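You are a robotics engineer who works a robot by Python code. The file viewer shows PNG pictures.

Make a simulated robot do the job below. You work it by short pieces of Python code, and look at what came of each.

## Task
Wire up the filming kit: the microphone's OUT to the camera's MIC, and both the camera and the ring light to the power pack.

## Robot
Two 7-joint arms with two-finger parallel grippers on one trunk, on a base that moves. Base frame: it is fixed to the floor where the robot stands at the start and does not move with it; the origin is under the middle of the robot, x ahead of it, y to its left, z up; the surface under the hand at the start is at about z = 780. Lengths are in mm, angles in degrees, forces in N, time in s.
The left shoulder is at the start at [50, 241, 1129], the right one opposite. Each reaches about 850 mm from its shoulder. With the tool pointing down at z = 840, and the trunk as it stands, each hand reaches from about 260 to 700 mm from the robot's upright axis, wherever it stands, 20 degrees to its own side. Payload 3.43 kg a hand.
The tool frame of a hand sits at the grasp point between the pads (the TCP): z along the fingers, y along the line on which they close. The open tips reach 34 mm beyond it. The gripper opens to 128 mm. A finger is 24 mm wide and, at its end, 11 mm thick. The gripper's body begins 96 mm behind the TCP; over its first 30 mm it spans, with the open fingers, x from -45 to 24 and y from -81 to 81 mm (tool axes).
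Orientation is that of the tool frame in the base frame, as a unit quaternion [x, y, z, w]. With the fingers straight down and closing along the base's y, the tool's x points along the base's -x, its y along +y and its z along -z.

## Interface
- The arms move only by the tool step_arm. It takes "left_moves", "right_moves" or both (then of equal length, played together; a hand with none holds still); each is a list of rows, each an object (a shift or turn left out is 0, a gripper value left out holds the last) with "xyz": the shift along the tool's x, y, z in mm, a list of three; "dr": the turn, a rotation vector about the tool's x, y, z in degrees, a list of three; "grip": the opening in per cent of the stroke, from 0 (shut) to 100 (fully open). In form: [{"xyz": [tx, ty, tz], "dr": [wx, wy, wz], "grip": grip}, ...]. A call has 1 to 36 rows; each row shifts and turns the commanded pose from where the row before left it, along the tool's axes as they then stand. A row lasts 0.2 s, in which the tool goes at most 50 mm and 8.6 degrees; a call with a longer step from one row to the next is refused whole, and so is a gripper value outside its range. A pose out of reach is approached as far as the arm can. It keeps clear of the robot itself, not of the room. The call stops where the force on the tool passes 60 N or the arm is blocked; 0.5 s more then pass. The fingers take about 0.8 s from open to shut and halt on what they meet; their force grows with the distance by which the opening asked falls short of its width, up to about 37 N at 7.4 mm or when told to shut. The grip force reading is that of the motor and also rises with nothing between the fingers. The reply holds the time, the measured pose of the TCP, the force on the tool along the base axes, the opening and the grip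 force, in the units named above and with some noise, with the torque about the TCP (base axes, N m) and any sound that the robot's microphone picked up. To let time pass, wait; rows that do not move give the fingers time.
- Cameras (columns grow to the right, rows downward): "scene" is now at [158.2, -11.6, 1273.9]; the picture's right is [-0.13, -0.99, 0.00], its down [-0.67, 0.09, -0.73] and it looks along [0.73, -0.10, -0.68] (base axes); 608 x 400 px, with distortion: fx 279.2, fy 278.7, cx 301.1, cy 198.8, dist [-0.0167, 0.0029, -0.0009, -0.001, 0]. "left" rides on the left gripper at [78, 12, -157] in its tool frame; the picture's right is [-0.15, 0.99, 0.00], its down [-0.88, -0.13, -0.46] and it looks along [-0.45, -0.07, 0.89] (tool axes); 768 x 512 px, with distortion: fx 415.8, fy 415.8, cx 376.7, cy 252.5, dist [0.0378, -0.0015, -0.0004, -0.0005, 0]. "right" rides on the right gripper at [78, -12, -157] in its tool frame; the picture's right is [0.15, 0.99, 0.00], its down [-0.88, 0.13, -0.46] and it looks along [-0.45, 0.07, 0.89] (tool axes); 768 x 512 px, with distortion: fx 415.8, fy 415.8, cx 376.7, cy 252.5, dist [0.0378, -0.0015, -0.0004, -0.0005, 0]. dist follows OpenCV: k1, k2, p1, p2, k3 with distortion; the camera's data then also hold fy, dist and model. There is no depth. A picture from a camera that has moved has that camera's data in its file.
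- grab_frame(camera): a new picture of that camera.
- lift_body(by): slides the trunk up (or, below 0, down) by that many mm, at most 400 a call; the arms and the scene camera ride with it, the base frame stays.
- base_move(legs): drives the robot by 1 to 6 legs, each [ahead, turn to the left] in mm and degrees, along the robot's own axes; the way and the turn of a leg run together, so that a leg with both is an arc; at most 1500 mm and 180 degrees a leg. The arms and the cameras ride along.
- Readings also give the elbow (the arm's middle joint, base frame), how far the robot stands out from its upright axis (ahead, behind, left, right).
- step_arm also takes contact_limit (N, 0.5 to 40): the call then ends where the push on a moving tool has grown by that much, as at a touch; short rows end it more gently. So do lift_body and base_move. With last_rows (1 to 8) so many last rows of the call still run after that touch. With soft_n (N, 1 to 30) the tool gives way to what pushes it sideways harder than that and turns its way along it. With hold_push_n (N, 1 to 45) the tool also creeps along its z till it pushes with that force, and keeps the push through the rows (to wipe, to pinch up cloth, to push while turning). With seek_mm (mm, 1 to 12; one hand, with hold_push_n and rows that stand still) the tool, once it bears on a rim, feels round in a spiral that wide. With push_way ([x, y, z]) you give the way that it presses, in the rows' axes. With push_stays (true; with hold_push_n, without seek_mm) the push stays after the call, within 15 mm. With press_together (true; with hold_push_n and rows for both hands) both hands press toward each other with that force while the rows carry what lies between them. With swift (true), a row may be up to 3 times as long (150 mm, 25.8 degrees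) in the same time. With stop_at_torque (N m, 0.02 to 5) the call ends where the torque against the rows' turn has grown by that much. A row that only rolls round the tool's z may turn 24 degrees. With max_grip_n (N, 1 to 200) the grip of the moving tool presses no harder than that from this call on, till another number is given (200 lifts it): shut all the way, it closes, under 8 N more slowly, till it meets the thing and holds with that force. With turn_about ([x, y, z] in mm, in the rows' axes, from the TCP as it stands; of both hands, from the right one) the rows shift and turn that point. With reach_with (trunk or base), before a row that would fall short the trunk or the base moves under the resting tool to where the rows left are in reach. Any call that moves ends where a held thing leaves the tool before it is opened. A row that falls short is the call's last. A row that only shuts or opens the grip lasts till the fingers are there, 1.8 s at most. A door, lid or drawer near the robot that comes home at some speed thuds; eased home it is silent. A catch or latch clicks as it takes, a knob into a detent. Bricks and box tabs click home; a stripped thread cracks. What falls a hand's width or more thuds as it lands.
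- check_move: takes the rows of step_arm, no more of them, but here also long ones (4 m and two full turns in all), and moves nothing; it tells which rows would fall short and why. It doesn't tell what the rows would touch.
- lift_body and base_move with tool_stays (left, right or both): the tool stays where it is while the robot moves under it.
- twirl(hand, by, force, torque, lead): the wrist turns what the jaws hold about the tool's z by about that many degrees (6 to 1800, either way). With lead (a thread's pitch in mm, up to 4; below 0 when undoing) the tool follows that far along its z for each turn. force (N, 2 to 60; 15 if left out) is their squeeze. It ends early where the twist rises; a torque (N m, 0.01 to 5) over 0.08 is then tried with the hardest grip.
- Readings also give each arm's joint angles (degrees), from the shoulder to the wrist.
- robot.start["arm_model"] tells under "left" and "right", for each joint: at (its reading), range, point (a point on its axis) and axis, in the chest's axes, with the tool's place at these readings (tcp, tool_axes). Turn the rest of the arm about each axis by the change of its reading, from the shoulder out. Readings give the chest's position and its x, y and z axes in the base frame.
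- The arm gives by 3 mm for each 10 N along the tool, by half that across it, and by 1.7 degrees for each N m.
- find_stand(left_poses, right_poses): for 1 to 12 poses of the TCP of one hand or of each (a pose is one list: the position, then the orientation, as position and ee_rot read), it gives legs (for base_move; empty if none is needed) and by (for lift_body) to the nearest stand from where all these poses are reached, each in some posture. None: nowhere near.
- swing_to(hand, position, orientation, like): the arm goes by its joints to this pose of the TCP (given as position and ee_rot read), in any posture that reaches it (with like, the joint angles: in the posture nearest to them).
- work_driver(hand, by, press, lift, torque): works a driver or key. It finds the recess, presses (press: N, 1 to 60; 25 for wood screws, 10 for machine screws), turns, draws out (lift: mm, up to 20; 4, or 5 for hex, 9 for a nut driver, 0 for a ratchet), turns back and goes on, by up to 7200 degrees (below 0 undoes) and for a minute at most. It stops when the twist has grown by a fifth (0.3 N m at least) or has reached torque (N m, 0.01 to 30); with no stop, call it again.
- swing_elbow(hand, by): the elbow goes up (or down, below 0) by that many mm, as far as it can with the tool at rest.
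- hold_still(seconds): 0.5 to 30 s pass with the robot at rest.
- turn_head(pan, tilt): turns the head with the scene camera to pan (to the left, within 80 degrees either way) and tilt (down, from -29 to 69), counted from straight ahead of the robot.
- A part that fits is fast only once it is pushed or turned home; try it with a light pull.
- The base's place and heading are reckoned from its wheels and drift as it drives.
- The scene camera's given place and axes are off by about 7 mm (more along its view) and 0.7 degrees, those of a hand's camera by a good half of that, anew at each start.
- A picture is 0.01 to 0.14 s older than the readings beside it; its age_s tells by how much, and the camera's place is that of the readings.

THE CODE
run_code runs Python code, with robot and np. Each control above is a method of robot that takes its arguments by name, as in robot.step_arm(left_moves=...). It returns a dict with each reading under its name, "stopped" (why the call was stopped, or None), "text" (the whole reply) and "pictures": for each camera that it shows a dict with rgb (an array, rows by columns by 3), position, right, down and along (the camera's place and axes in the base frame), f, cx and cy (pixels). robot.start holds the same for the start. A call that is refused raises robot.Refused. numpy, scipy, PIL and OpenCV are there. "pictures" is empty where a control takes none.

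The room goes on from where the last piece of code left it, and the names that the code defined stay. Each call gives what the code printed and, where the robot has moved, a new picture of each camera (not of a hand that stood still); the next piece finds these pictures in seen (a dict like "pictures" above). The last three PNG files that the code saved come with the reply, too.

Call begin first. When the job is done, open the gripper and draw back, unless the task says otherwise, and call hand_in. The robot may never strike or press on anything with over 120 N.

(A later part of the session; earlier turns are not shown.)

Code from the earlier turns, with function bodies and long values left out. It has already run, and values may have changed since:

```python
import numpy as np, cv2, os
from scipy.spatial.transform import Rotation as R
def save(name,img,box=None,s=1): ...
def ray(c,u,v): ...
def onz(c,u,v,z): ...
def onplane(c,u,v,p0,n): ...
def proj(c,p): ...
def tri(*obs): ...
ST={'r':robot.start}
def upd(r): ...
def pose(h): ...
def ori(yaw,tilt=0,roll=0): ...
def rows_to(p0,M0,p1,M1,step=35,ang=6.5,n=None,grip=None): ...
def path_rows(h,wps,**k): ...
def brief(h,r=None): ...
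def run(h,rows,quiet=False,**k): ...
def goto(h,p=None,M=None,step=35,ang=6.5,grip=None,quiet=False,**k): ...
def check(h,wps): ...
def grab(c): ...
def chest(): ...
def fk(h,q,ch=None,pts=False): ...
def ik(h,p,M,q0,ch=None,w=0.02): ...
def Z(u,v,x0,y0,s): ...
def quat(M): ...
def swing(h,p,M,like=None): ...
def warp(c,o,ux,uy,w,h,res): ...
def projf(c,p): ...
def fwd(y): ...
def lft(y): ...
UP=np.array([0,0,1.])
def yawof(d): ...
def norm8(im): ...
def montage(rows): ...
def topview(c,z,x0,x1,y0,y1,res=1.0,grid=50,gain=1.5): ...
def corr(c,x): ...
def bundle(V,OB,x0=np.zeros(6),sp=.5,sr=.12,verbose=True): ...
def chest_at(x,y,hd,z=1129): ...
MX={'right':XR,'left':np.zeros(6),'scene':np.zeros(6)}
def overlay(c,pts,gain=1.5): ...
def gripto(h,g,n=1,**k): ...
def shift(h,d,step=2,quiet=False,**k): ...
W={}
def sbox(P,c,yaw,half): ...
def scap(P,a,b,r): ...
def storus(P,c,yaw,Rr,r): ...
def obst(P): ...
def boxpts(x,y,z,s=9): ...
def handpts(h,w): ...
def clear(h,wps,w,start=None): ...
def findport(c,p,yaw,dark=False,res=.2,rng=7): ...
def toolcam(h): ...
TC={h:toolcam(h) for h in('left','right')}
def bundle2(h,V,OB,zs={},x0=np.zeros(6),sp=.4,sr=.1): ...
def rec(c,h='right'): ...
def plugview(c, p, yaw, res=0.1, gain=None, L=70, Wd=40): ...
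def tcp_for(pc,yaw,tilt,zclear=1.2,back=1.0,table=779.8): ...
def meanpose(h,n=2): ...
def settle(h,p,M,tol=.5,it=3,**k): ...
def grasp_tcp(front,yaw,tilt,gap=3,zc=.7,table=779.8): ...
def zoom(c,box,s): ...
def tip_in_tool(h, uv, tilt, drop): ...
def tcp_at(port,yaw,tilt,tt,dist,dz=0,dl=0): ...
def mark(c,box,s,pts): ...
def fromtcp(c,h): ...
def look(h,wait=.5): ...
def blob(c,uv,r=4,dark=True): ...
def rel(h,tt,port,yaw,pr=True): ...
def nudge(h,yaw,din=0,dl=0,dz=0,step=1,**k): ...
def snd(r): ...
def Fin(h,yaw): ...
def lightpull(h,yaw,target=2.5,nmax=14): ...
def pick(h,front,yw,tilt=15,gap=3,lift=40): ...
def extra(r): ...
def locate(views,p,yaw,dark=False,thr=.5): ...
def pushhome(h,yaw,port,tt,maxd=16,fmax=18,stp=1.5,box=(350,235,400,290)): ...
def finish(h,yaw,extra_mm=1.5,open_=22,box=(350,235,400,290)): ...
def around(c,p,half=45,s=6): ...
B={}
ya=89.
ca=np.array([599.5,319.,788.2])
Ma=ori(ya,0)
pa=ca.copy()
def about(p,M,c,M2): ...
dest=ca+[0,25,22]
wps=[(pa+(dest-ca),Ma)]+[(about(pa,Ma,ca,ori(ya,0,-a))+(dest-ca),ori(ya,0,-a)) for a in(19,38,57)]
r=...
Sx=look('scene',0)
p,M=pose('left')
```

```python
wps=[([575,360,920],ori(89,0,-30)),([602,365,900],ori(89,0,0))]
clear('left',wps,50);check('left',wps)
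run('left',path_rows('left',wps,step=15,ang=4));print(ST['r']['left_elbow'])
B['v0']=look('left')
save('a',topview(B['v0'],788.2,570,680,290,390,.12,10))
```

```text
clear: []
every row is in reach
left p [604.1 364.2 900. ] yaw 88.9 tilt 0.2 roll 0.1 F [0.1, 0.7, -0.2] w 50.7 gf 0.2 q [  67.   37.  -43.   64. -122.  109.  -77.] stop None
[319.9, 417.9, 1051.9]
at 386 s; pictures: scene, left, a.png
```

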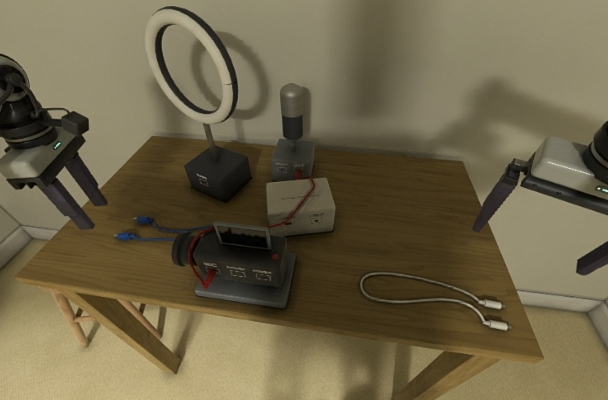

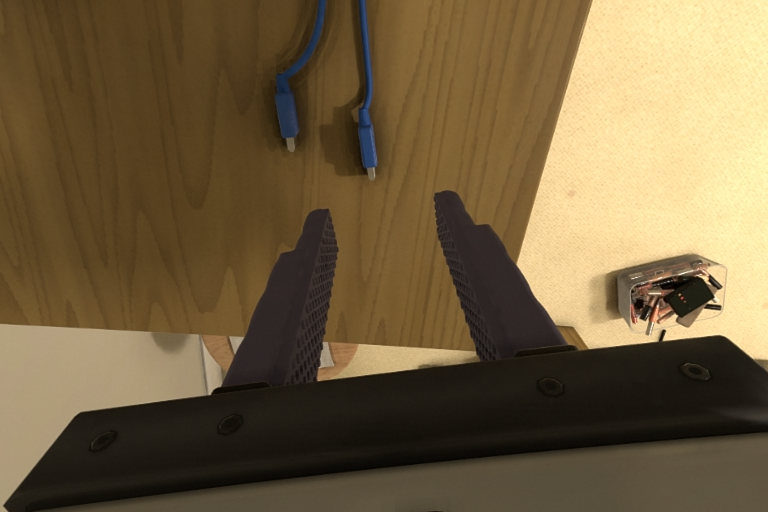

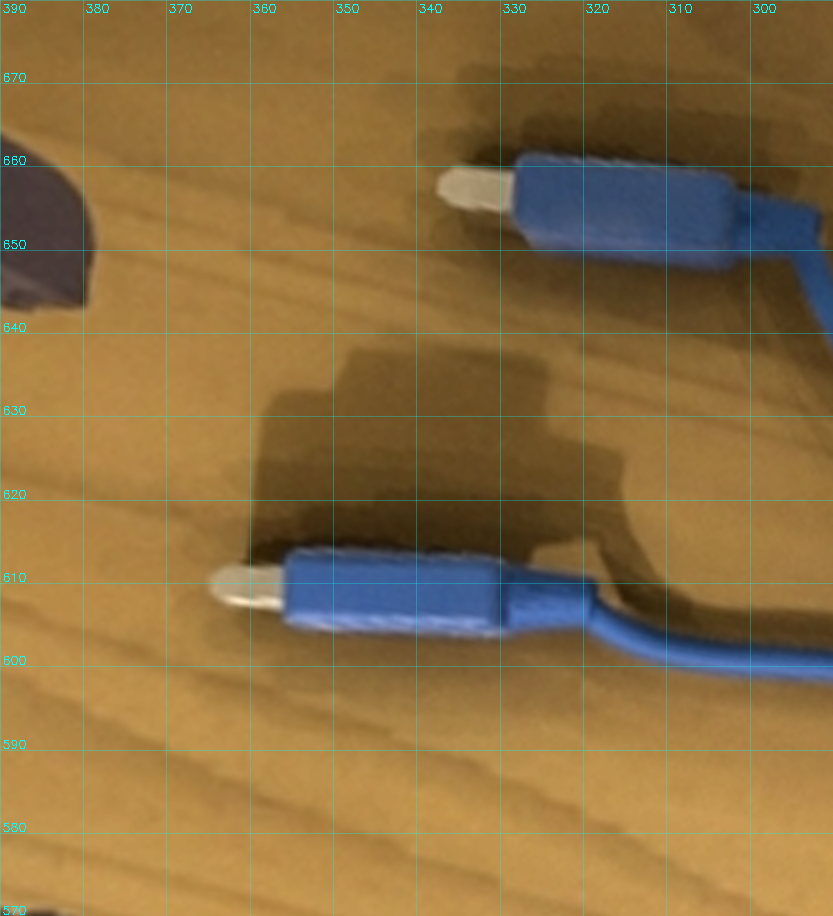

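```python
r=upd(robot.swing_elbow(hand='left',by=110));brief('left');print(r['left_elbow'])
def handover_poses(Pf,yaw,rho,tl=np.array([13,0,26.75]),tr=None,tilt=15):
    Ml=ori(yaw,0,rho-90);Mr=ori(yaw,tilt,rho)
    if tr is None: tr=ori(0,tilt).T@np.array([23.4,0,-26.])
    return (np.array(Pf)-Ml@tl,Ml),(np.array(Pf)-Mr@tr,Mr)
Pf=np.array([580,140,1000.])
for yaw,rho in((0,45),(15,45),(15,55),(30,50)):
    (pl,Ml),(pr,Mr)=handover_poses(Pf,yaw,rho)
    print(yaw,rho,[ (np.round(q),round(e,1)) for q,e in (ik('left',pl,Ml,np.array([100,40,-100,80,-80,80,-120.])),ik('right',pr,Mr,np.array([100,20,-100,80,-80,80,-90.])))])
    check('left',[([600,300,950],ori(60,0,0)),(pl,Ml)]);check('right',[([500,-150,1050],ori(-10,15,20)),(pr-60*Mr[:,2],Mr),(pr,Mr)])
```

```text
left p [603.2 363.4 899.8] yaw 88.9 tilt -0.0 roll 0.2 F [0.4, -0.2, -0.2] w 50.7 gf 0.1 q [  95.   44. -101.   64.  -84.   85.  -72.] stop None
[315.1, 441.1, 1161.5]
0 45 [(array([  89.,   43.,  -79.,   69.,  -54.,   79., -155.]), np.float64(0.0)), (array([  93.,   17.,  -87.,   88.,  -88.,   47., -103.]), np.float64(0.0))]
every row is in reach
every row is in reach
15 45 [(array([  91.,   52.,  -83.,   85.,  -59.,   64., -137.]), np.float64(0.0)), (array([  87.,   15.,  -79.,   76.,  -74.,   57., -134.]), np.float64(0.0))]
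every row is in reach
every row is in reach
15 55 [(array([  97.,   46.,  -87.,   83.,  -64.,   71., -130.]), np.float64(0.0)), (array([  80.,   18.,  -74.,   77.,  -70.,   53., -139.]), np.float64(0.0))]
every row is in reach
every row is in reach
30 50 [(array([  98.,   54.,  -90.,   96.,  -72.,   58., -110.]), np.float64(0.0)), (array([  83.,    8.,  -71.,   56.,  -63.,   71., -161.]), np.float64(0.0))]
every row is in reach
every row is in reach
at 388 s; pictures: scene
```

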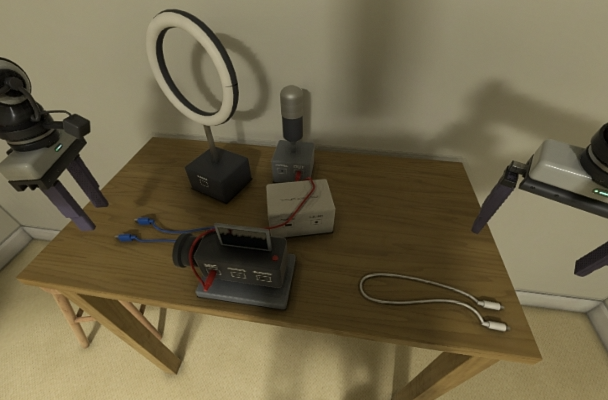

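```python
Ms=ori(0,0)
wps=[([520,-160,960],ori(-10,0)),([552,-75,930],Ms),([552,-70,878],Ms),([553,30,878],Ms),([565,45,878],Ms),([600,47,878],Ms),([600,47,960],Ms)]
clear('right',wps,0);check('right',wps)
run('right',path_rows('right',wps[:2],step=20,grip=0))
r=run('right',path_rows('right',wps[2:6],step=5),contact_limit=3)
Sx=look('scene');save('a',Sx,(160,120,380,300),5)
```

```text
clear: [(6.9, 'fing', 'pack', 3), (19.9, 'fing', 'cam', 3)]
every row is in reach
right p [553.  -76.5 931.8] yaw -0.3 tilt 0.1 roll -0.3 F [0.3, 0.3, 0.4] w 0.2 gf 28.8 q [ 103.   17. -104.   76.  -76.   84. -123.] stop None
right p [598.2  50.4 877.3] yaw 0.3 tilt 0.1 roll 0.2 F [-0.1, -0.4, -0.4] w 0.2 gf 28.7 q [  92.  -14. -103.   32.  -78.   84. -136.] stop None
at 402 s; pictures: scene, right, a.png
```

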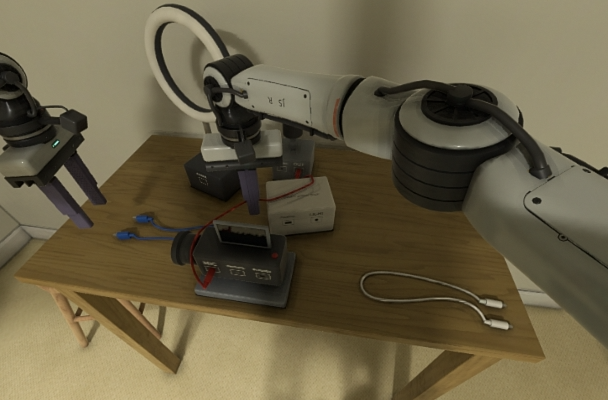

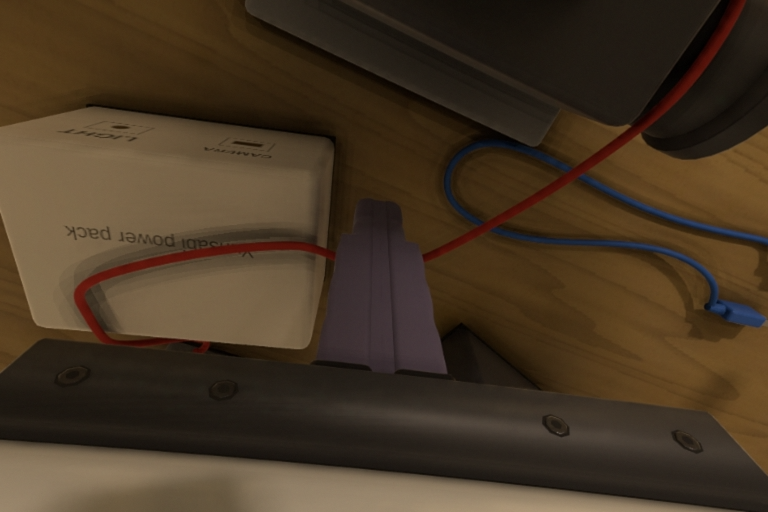

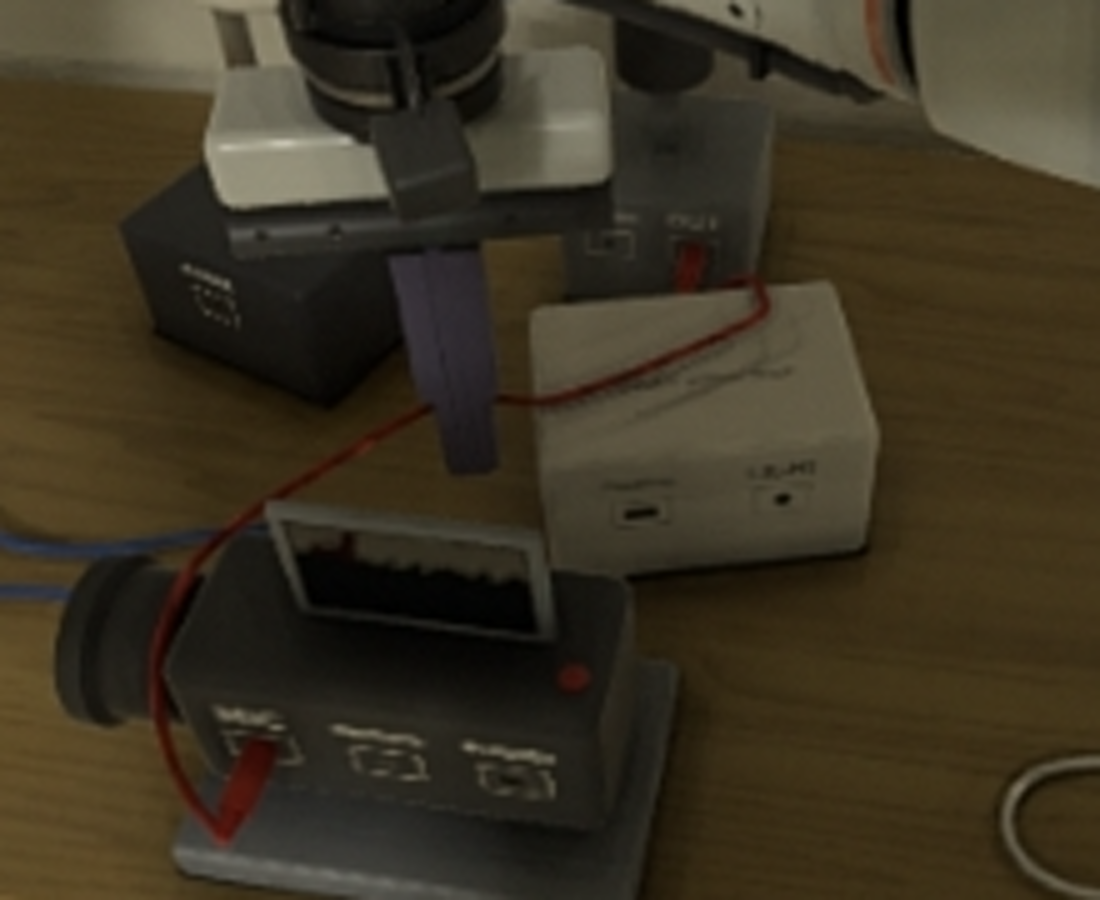

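```python
shift('right',[-10,0,0],4,quiet=True)
run('right',path_rows('right',[([588,48,960],Ms),([500,-150,1030],ori(-5,15,15))],step=18))
ya=88.;Ma=ori(ya,0);pa=np.array([609.8,368.5,815.])
goto('left',pa+[0,0,25],Ma,step=10,grip=16)
B['v1']=c=look('left')
save('a',plugview(c,[609.4,355.3,788.2],ya,L=60))
```

```text
right p [ 499.  -148.3 1030.1] yaw -5.2 tilt 15.5 roll 15.3 F [0.8, 0.7, 0.0] w 0.2 gf 29.1 q [ 113.   48.  -96.  112.  -80.   75. -109.] stop None
left p [609.  366.5 838.8] yaw 88.1 tilt 0.1 roll 0.1 F [-0.2, -0.9, 0.4] w 21.1 gf 0.2 q [  91.   42. -105.   60.  -82.   78.  -75.] stop None
at 409 s; pictures: scene, right, left, a.png
```

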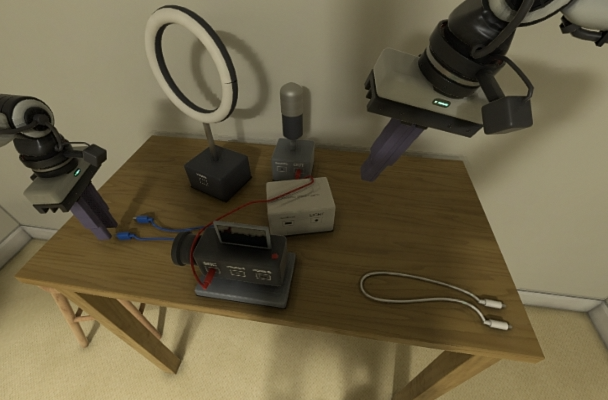

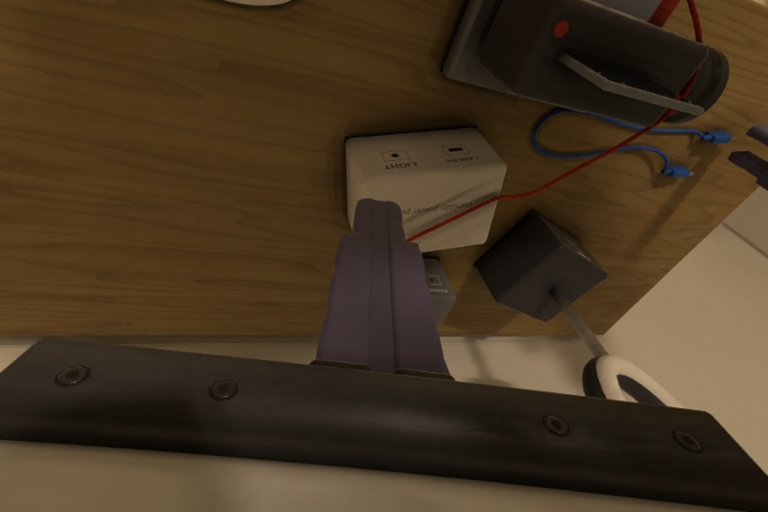

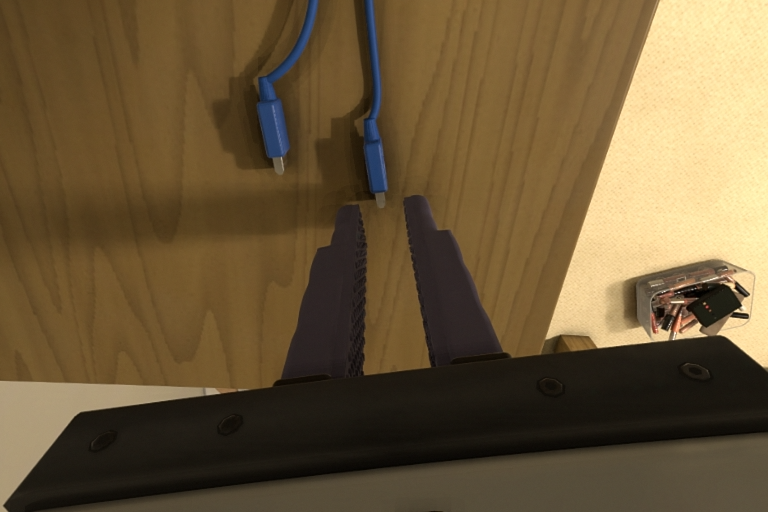

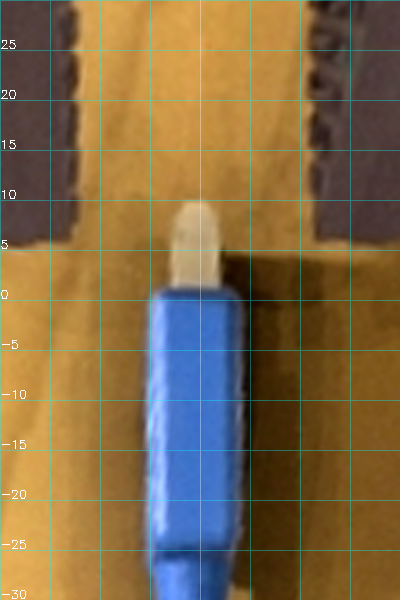

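```python
shift('left',[0,.5,-19],3,quiet=True)
r=shift('left',[0,0,-9],.7,contact_limit=2.5)
shift('left',[0,0,1],1,quiet=True)
B['v2']=look('left')
gripto('left',0,3,max_grip_n=200)
B['v3']=look('left')
shift('left',[0,0,40],5)
B['v4']=look('left')
save('a',montage([[zoom(B[k],(340,120,430,250),5) for k in('v2','v3','v4')]]))
```

```text
left p [610.  368.  813.9] yaw 88.1 tilt 0.1 roll 0.1 F [0.8, 0.0, 0.4] w 21.1 gf 0.2 q [  88.   41. -105.   58.  -83.   76.  -76.] stop stopped in row 13 (left hand): the force on the tool changed by as much as was asked; the commanded pose now lies on the row's line, as far along as the tool got
left p [609.7 368.8 815.6] yaw 88.1 tilt 0.1 roll 0.1 F [0.6, 0.5, 0.7] w 3.2 gf 37.0 q [  88.   41. -105.   58.  -83.   76.  -76.] stop None
left p [609.6 368.1 854.9] yaw 88.1 tilt 0.1 roll 0.1 F [0.3, 0.2, -1.4] w 3.2 gf 37.5 q [  92.   42. -104.   60.  -83.   80.  -75.] stop None
at 419 s; pictures: scene, left, a.png
```

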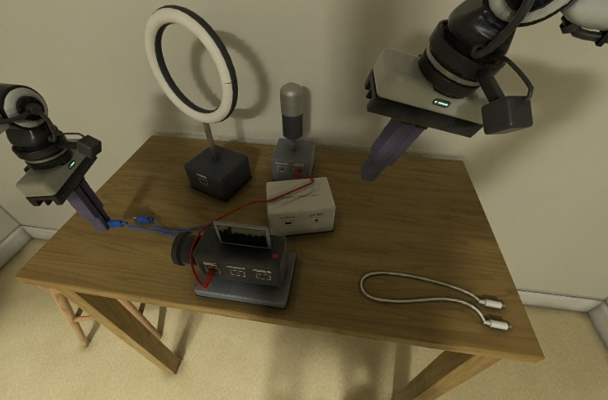

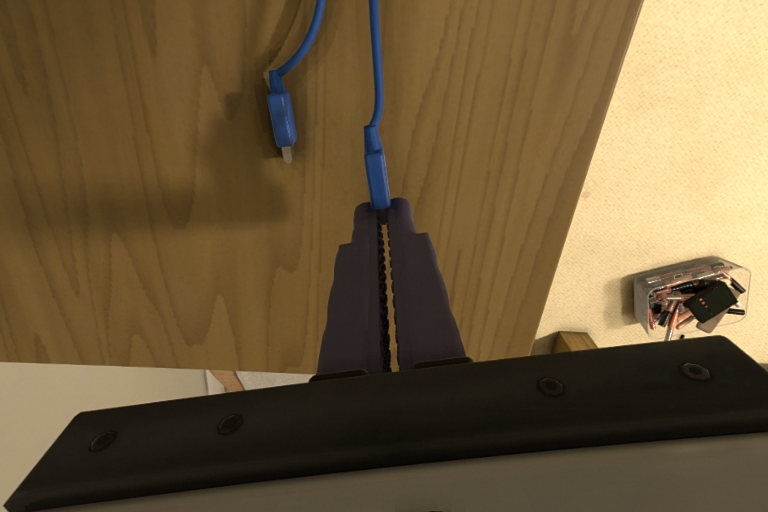

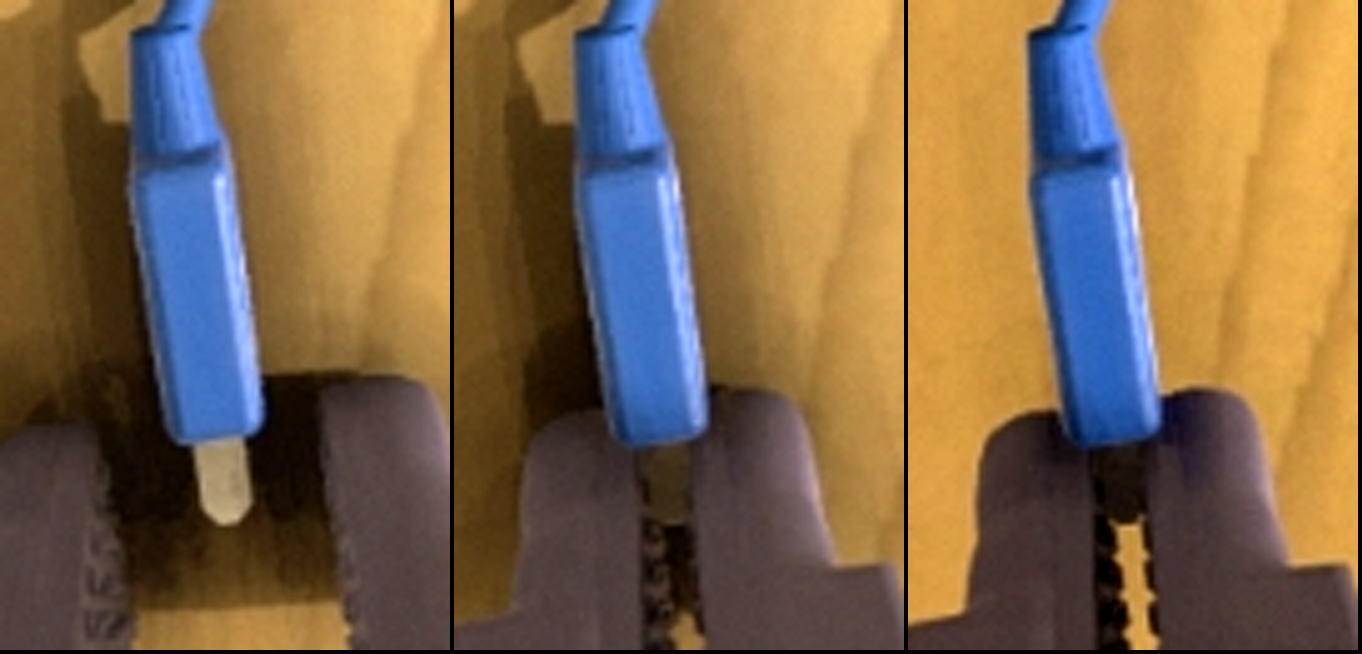

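```python
tcl=corr(TC['left'],MX['left']);e=onplane(tcl,380.4,209,[0,0,18.5],np.array([0,0,1.]));print('front top edge in left tool',e)
tl=np.array([e[0],0,26.7])
Pf=np.array([605,215,1000.]);hy=10
(pl,Ml),(pr,Mr)=handover_poses(Pf,hy,45,tl)
wl=[([615,400,950],ori(80,0,0)),([620,340,1020],ori(45,0,-22)),(pl,Ml)]
wr=[([520,20,1080],ori(5,15,35)),(pr-60*Mr[:,2],Mr),(pr,Mr)]
clear('left',wl,4);check('left',wl);clear('right',wr,30);check('right',wr)
r=run('left',path_rows('left',wl,step=10,ang=4),contact_limit=3)
B['v5']=look('left')
```

```text
front top edge in left tool [13.2  0.1 18.5]
clear: []
every row is in reach
clear: []
every row is in reach
left p [ 614.8  235.5 1019.6] yaw 10.5 tilt 0.2 roll -45.0 F [-0.4, 0.8, -0.3] w 3.2 gf 36.6 q [  90.   50.  -80.   67.  -54.   78. -154.] stop None
at 432 s; pictures: scene, left
```

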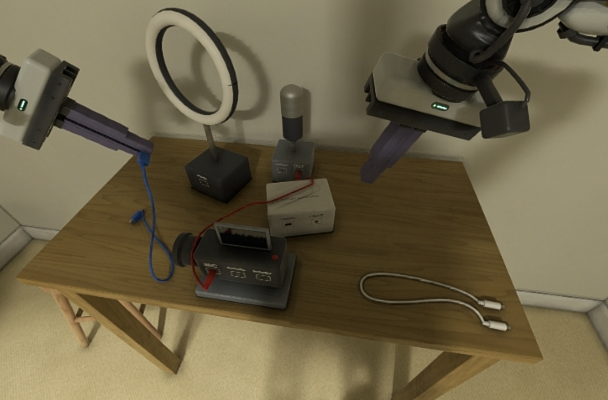

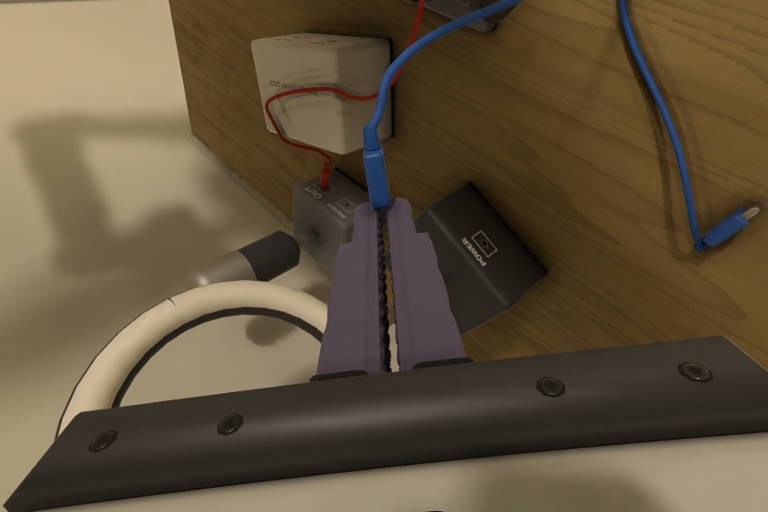

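```python
def held_plug():
    p,M=pose('left');return p+M@tl,M
def right_target():
    F,Ml=held_plug()
    # frame for a level right hand: same x as the left hand, turned 90 deg about the plug's axis
    f=-Ml[:,0];M0=R.from_rotvec(f*np.pi/2).as_matrix()@Ml
    Mr=M0@ori(0,0).T@ori(0,15)
    tr=ori(0,15).T@np.array([23.4,0,-26.])
    return F-Mr@tr,Mr,F,M0
pr2,Mr2,F,M0=right_target();print(pr2,pr,np.degrees(R.from_matrix(Mr.T@Mr2).as_rotvec()))
upv=-M0[:,2]
r=run('right',path_rows('right',[wr[0],(pr2+90*upv,Mr2)],step=18,grip=25))
r=goto('right',pr2+45*upv,Mr2,step=5,contact_limit=3)
W['x0']=c=look('right');B['x0']=look('left',0)
def planeview(c,p,f,l,res=.1,L=70,Wd=50):
    im=norm8(warp(c,p,-l,-f,Wd,L,res)).copy();H,Wp=im.shape[:2];ov=im.copy()
    for a in range(-int(L/10)*5,int(L/2)+1,5):
        v=int(round(H/2-a/res));cv2.line(ov,(0,v),(Wp,v),(0,255,255),1);cv2.putText(im,str(a),(0,v-2),0,.4,(255,255,255),1);cv2.putText(ov,str(a),(0,v-2),0,.4,(255,255,255),1)
    for a in range(-int(Wd/10)*5,int(Wd/2)+1,5):
        u=int(round(Wp/2-a/res));cv2.line(ov,(u,0),(u,H),(0,255,255) if a else (255,255,255),1)
    return cv2.addWeighted(ov,.35,im,.65,0)
save('a',planeview(c,F+4.5*upv,-M0[:,0],M0[:,1]))
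```

```text
[ 585.7  192.2 1018.9] [ 585.1  192.8 1018.4] [ 0.1  0.  -0.1]
right p [ 595.8  129.7 1082. ] yaw 10.3 tilt 20.8 roll 45.2 F [-0.2, 0.0, 0.1] w 32.0 gf 0.1 q [  97.    9.  -81.   64.  -68.   60. -132.] stop None
right p [ 592.   160.6 1051.4] yaw 10.3 tilt 21.0 roll 45.2 F [0.4, 0.4, -0.5] w 32.0 gf 0.1 q [  96.    5.  -85.   62.  -68.   55. -131.] stop None
at 439 s; pictures: scene, right, a.png
```

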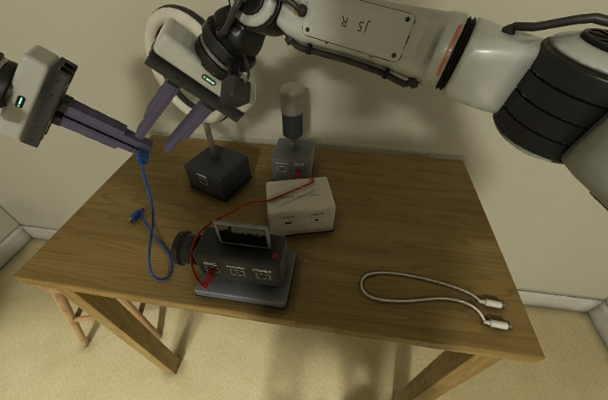

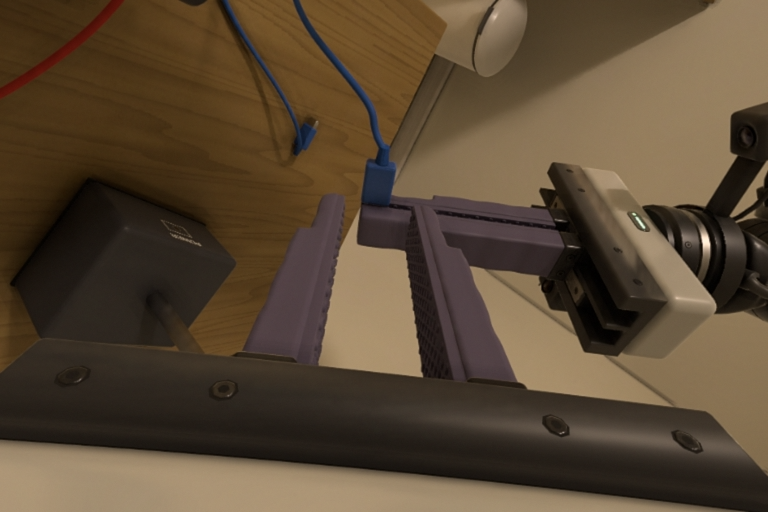

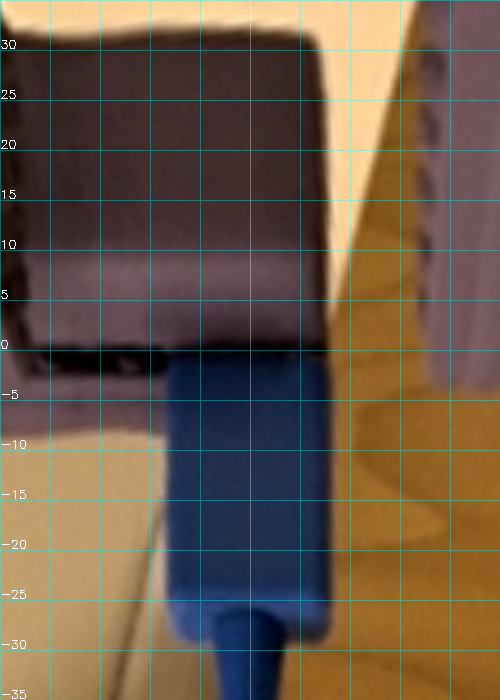

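```python
r=shift('right',-45*upv,2.5,contact_limit=3)
W['x1']=c=look('right');B['x1']=look('left',0)
save('a',montage([[zoom(c,(310,160,450,300),5),zoom(B['x1'],(310,110,450,250),5)]]))
```

```text
right p [ 587.   192.  1021.5] yaw 10.3 tilt 21.0 roll 45.2 F [0.6, -0.4, 0.1] w 32.0 gf 0.0 q [  94.    0.  -86.   60.  -70.   51. -131.] stop None
at 444 s; pictures: scene, right, a.png
```

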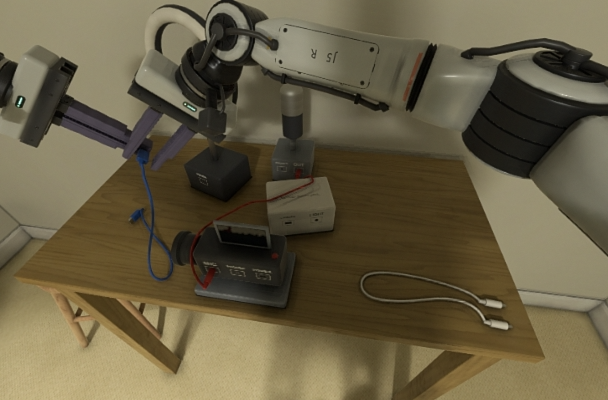

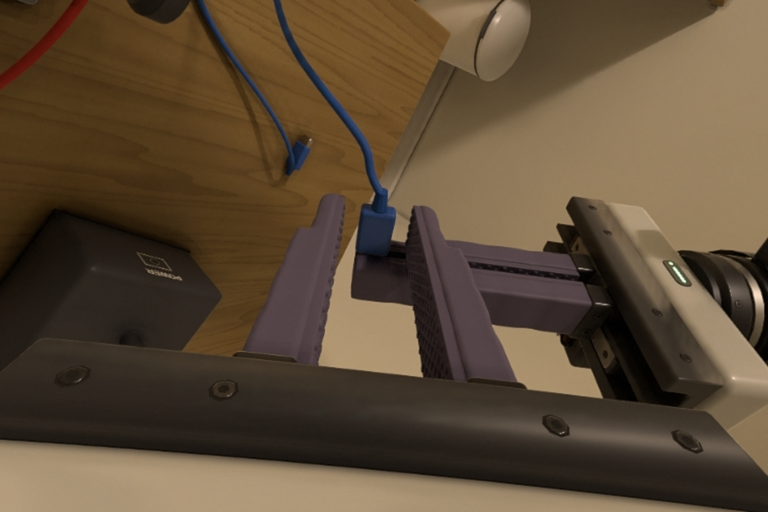

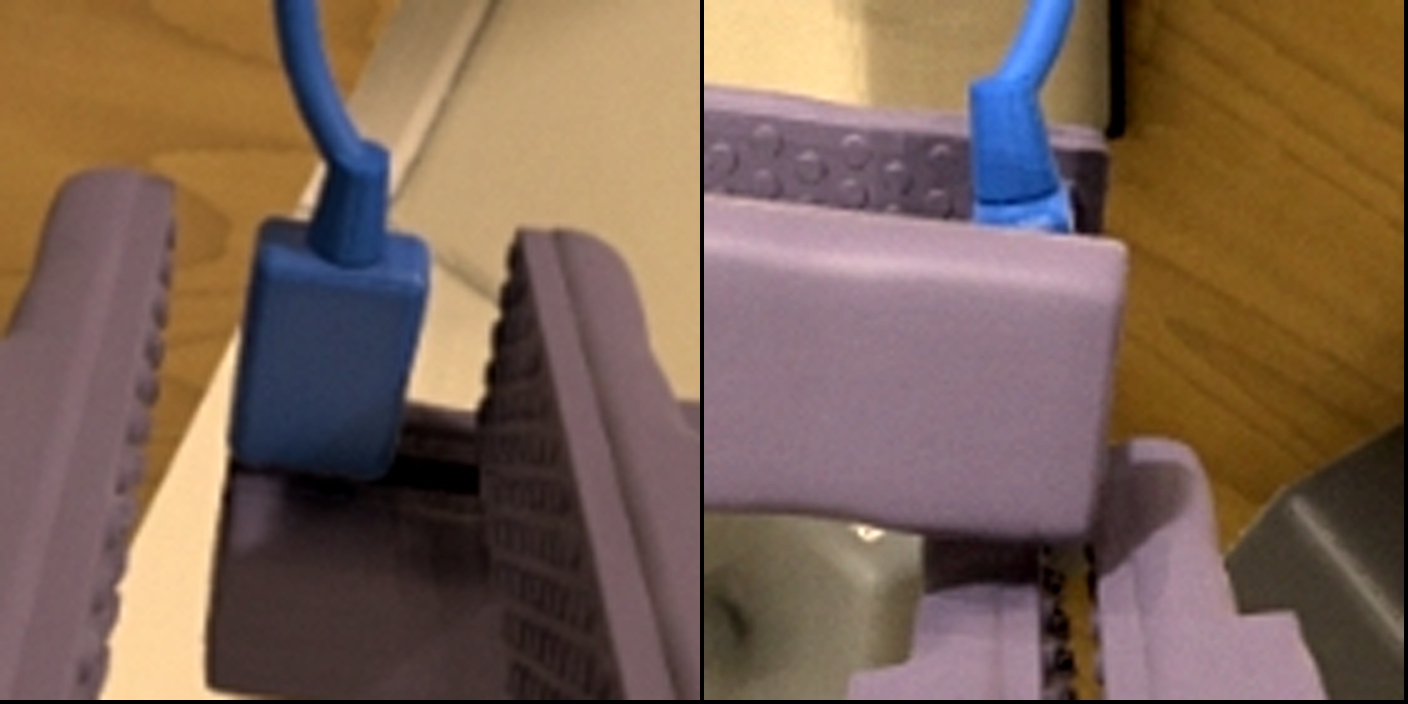

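```python
cn=onplane(tcl,390.4,139.6,[0,0,42.7],np.array([0,0,1.]));print('right rear tip corner in left tool',cn,'-> axis below right TCP',35.95-cn[1])
gripto('right',0,3,max_grip_n=200);print(ST['r']['left_contact_force'],ST['r']['right_contact_force'])
W['x2']=look('right')
gripto('left',20,2)
W['x3']=look('right');B['x3']=look('left',0)
p,M=pose('left')
shift('left',-12*M[:,0],3,contact_limit=3)
B['x4']=look('left')
shift('left',-80*M[:,2],8)
W['x4']=look('right')
save('a',montage([[zoom(W[k],(335,170,425,290),5) for k in('x2','x3','x4')]]))
save('b',zoom(B['x4'],(290,90,450,250),5))
```

```text
right rear tip corner in left tool [38.1  8.8 42.7] -> axis below right TCP 27.15858402720348
right p [ 587.1  192.1 1021.9] yaw 10.2 tilt 20.6 roll 44.6 F [-0.2, 0.1, -0.4] w 15.8 gf 36.8 q [  94.   -0.  -87.   59.  -70.   52. -131.] stop None
[0.6, 1.0, 0.4] [-0.2, 0.1, -0.4]
left p [ 615.3  235.4 1019.1] yaw 10.0 tilt 0.3 roll -45.0 F [0.0, -0.4, -0.2] w 25.5 gf 0.0 q [  90.   50.  -80.   66.  -54.   79. -154.] stop None
left p [ 626.7  239.3 1020.7] yaw 10.0 tilt 0.3 roll -45.1 F [-0.4, -0.1, -0.1] w 25.5 gf 0.0 q [  90.   47.  -79.   61.  -54.   80. -156.] stop None
left p [ 615.6  293.  1077. ] yaw 9.9 tilt 0.2 roll -45.1 F [0.5, -0.7, 0.2] w 25.5 gf 0.1 q [  96.   49.  -78.   54.  -54.   91. -159.] stop None
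at 452 s; pictures: scene, right, left, a.png, b.png
```

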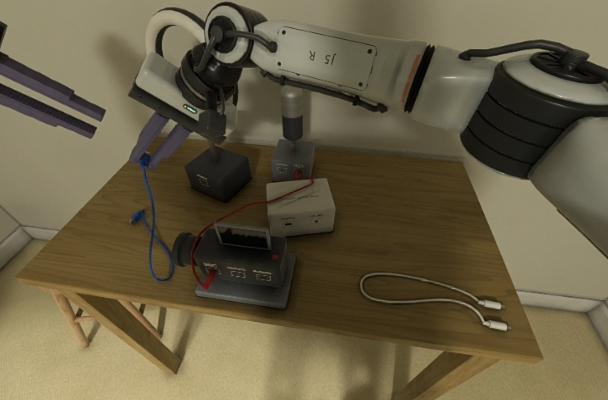

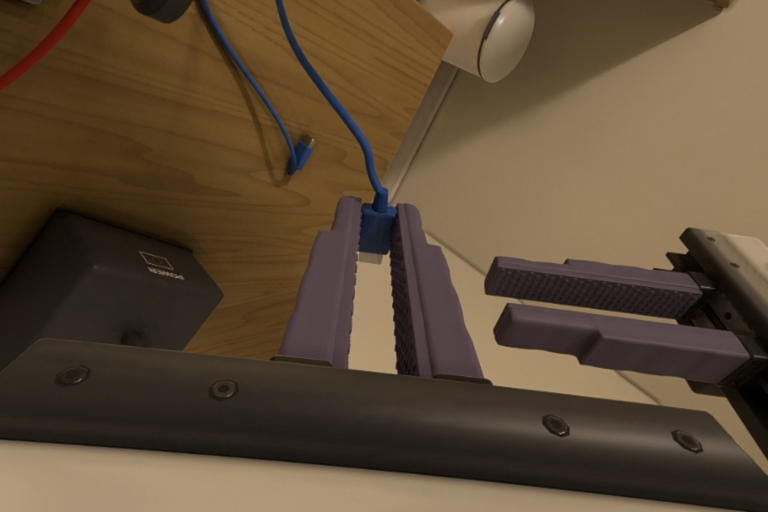

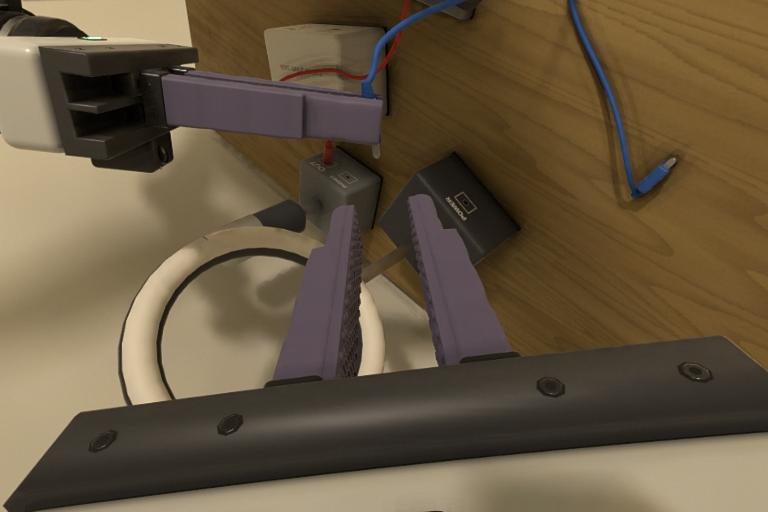

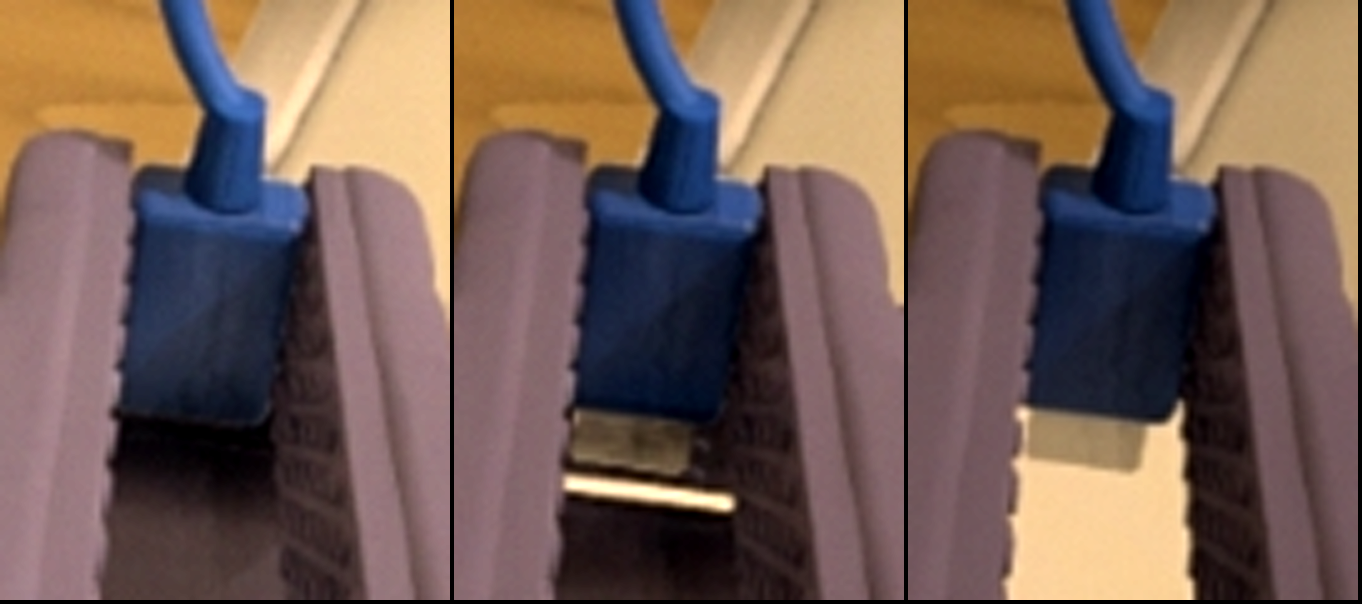

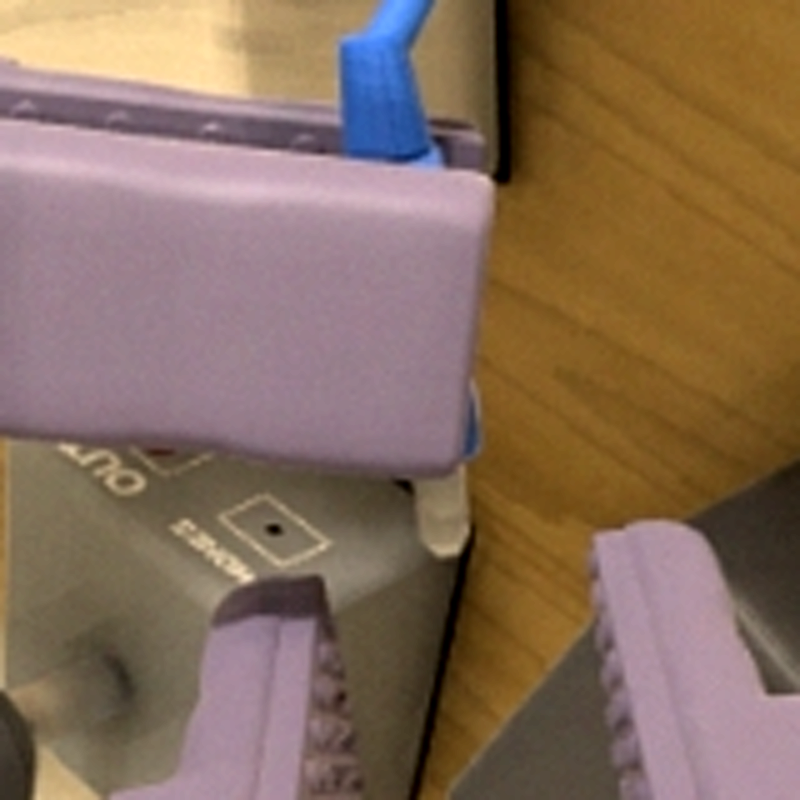

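```python
up15=ori(0,15).T@UP
tt=tip_in_tool('right',(369.8,263.2),15,26.0)-1.2*up15;print(tt,ori(0,15)@tt)
run('left',path_rows('left',[([540,400,1080],ori(15,0,-20)),([480,450,1060],ori(15,0,0))],step=20))
yp=1.8;port=np.array([574.6,-18.3,825.5])
pp,Mi=tcp_at(port,yp,15,tt,7);print(pp)
wr=[([600,190,1130],ori(5,15,20)),([595,100,1150],ori(2,15,0)),([570,0,1060],Mi),([545,-25,960],Mi),(pp+[0,0,45],Mi),(pp,Mi),(pp+17*fwd(yp),Mi)]
clear('right',wr,16);check('right',wr)
r=run('right',path_rows('right',wr[:2],step=8,ang=4),contact_limit=3)
Sx=look('scene');save('a',Sx,(80,60,360,320),4)
```

```text
[-22.4   0.2  34.2] [ 30.5   0.2 -27.2]
left p [ 479.5  451.8 1056.1] yaw 15.2 tilt 0.1 roll -0.4 F [-0.3, -0.5, 0.5] w 25.5 gf 0.1 q [ 112.   68.  -91.   84.  -83.  110. -147.] stop None
[537.1 -19.7 852.7]
clear: [(-1.4, 'fing', 'pack', 6), (-0.8, 'body', 'cam', 5), (5.9, 'fing', 'cam', 5), (36.8, 'fing', 'table', 6)]
right hand would fall short: row 2, 3 (row 2: the arm would meet the robot's body; short by 28.0 mm and 7.0 degrees; another posture of the arm reaches the last pose; with reach_with the robot looks for a place from which the rows are in reach)
{'right hand out of reach, approached as far as the arm can': "row 11 (row 11: the arm would meet the robot's body; short by 5.0 mm and 1.0 degrees)"}
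right p [ 596.4  191.4 1100.7] yaw 6.0 tilt 17.0 roll 26.7 F [-0.7, -0.1, -0.8] w 15.8 gf 36.9 q [ 109.  -16.  -88.   35.  -70.   73. -130.] stop None
at 459 s; pictures: scene, right, left, a.png
```

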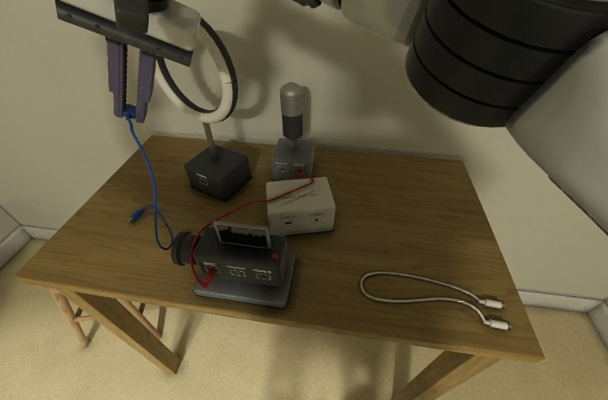

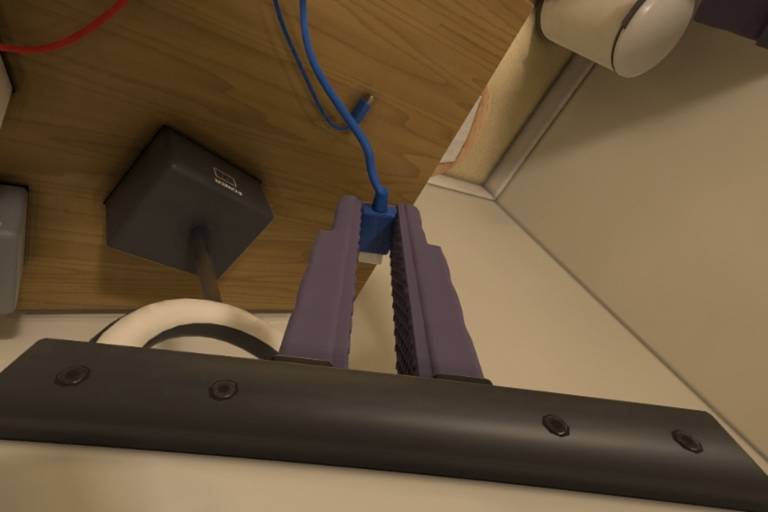

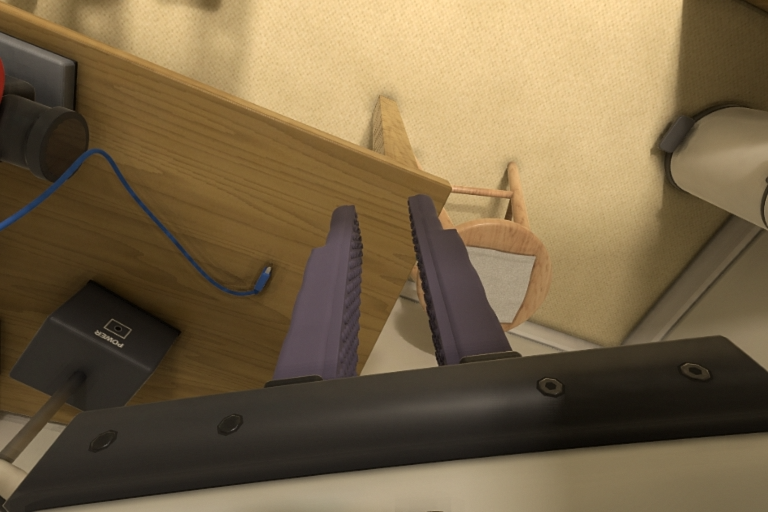

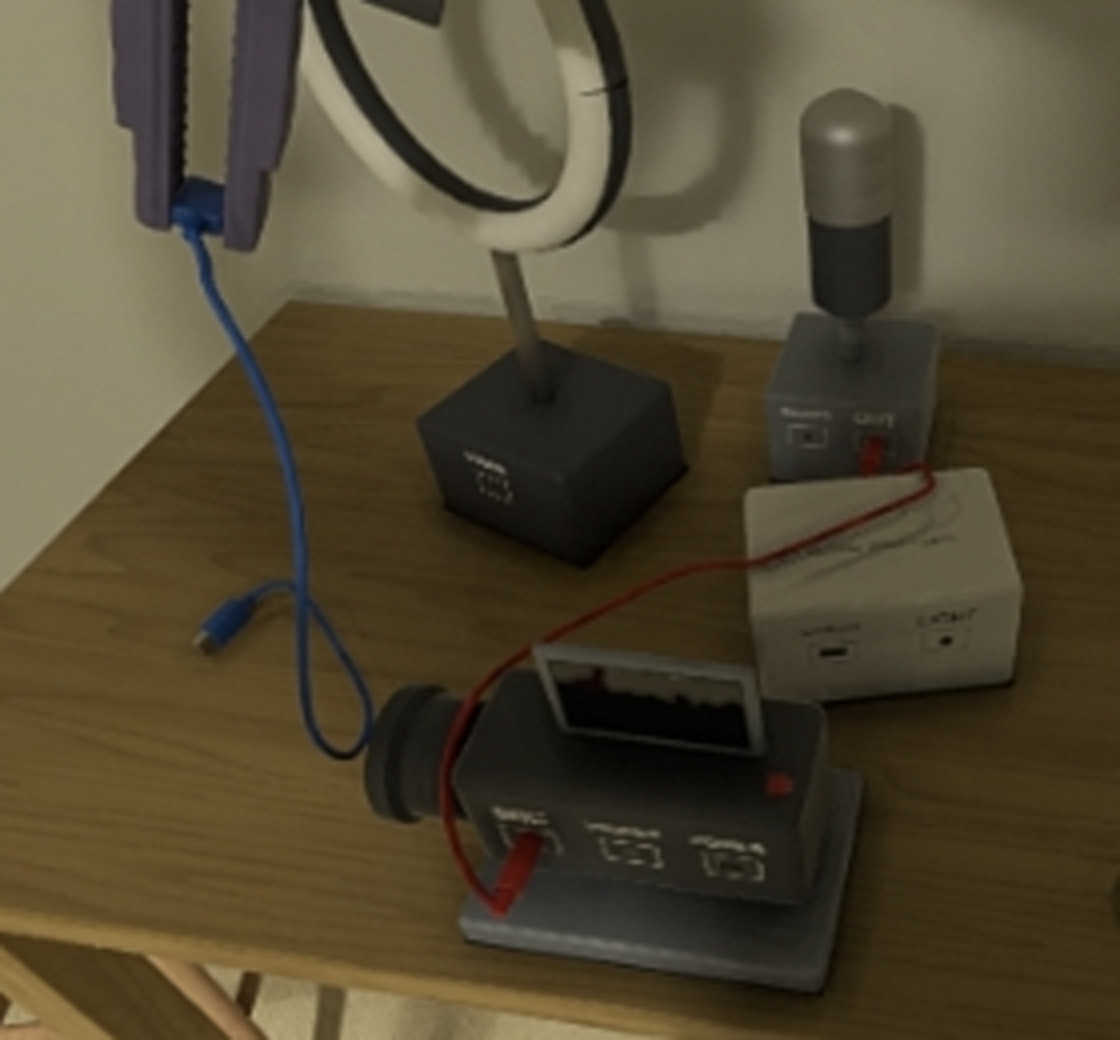

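```python
wr=[([625,140,1130],ori(3,17,22)),([650,80,1200],ori(0,22,12)),([630,0,1190],ori(0,20,0))]
clear('right',wr,16);r=check('right',wr)
if 'every row' in r['text']: r=run('right',path_rows('right',wr,step=8,ang=4),contact_limit=3)
Sx=look('scene');save('a',Sx,(80,60,360,320),4)
save('b',montage([[topview(B['l3'],939,450,530,0,120,.2,10),topview(B['l5'],939,450,530,0,120,.2,10)]]))
```

```text
clear: []
right hand would fall short: row 2, 3 (row 2: the arm would meet the robot's body; short by 91.0 mm and 11.0 degrees; another posture of the arm reaches the last pose; with reach_with the robot looks for a place from which the rows are in reach)
at 459 s; pictures: scene, a.png, b.png
```

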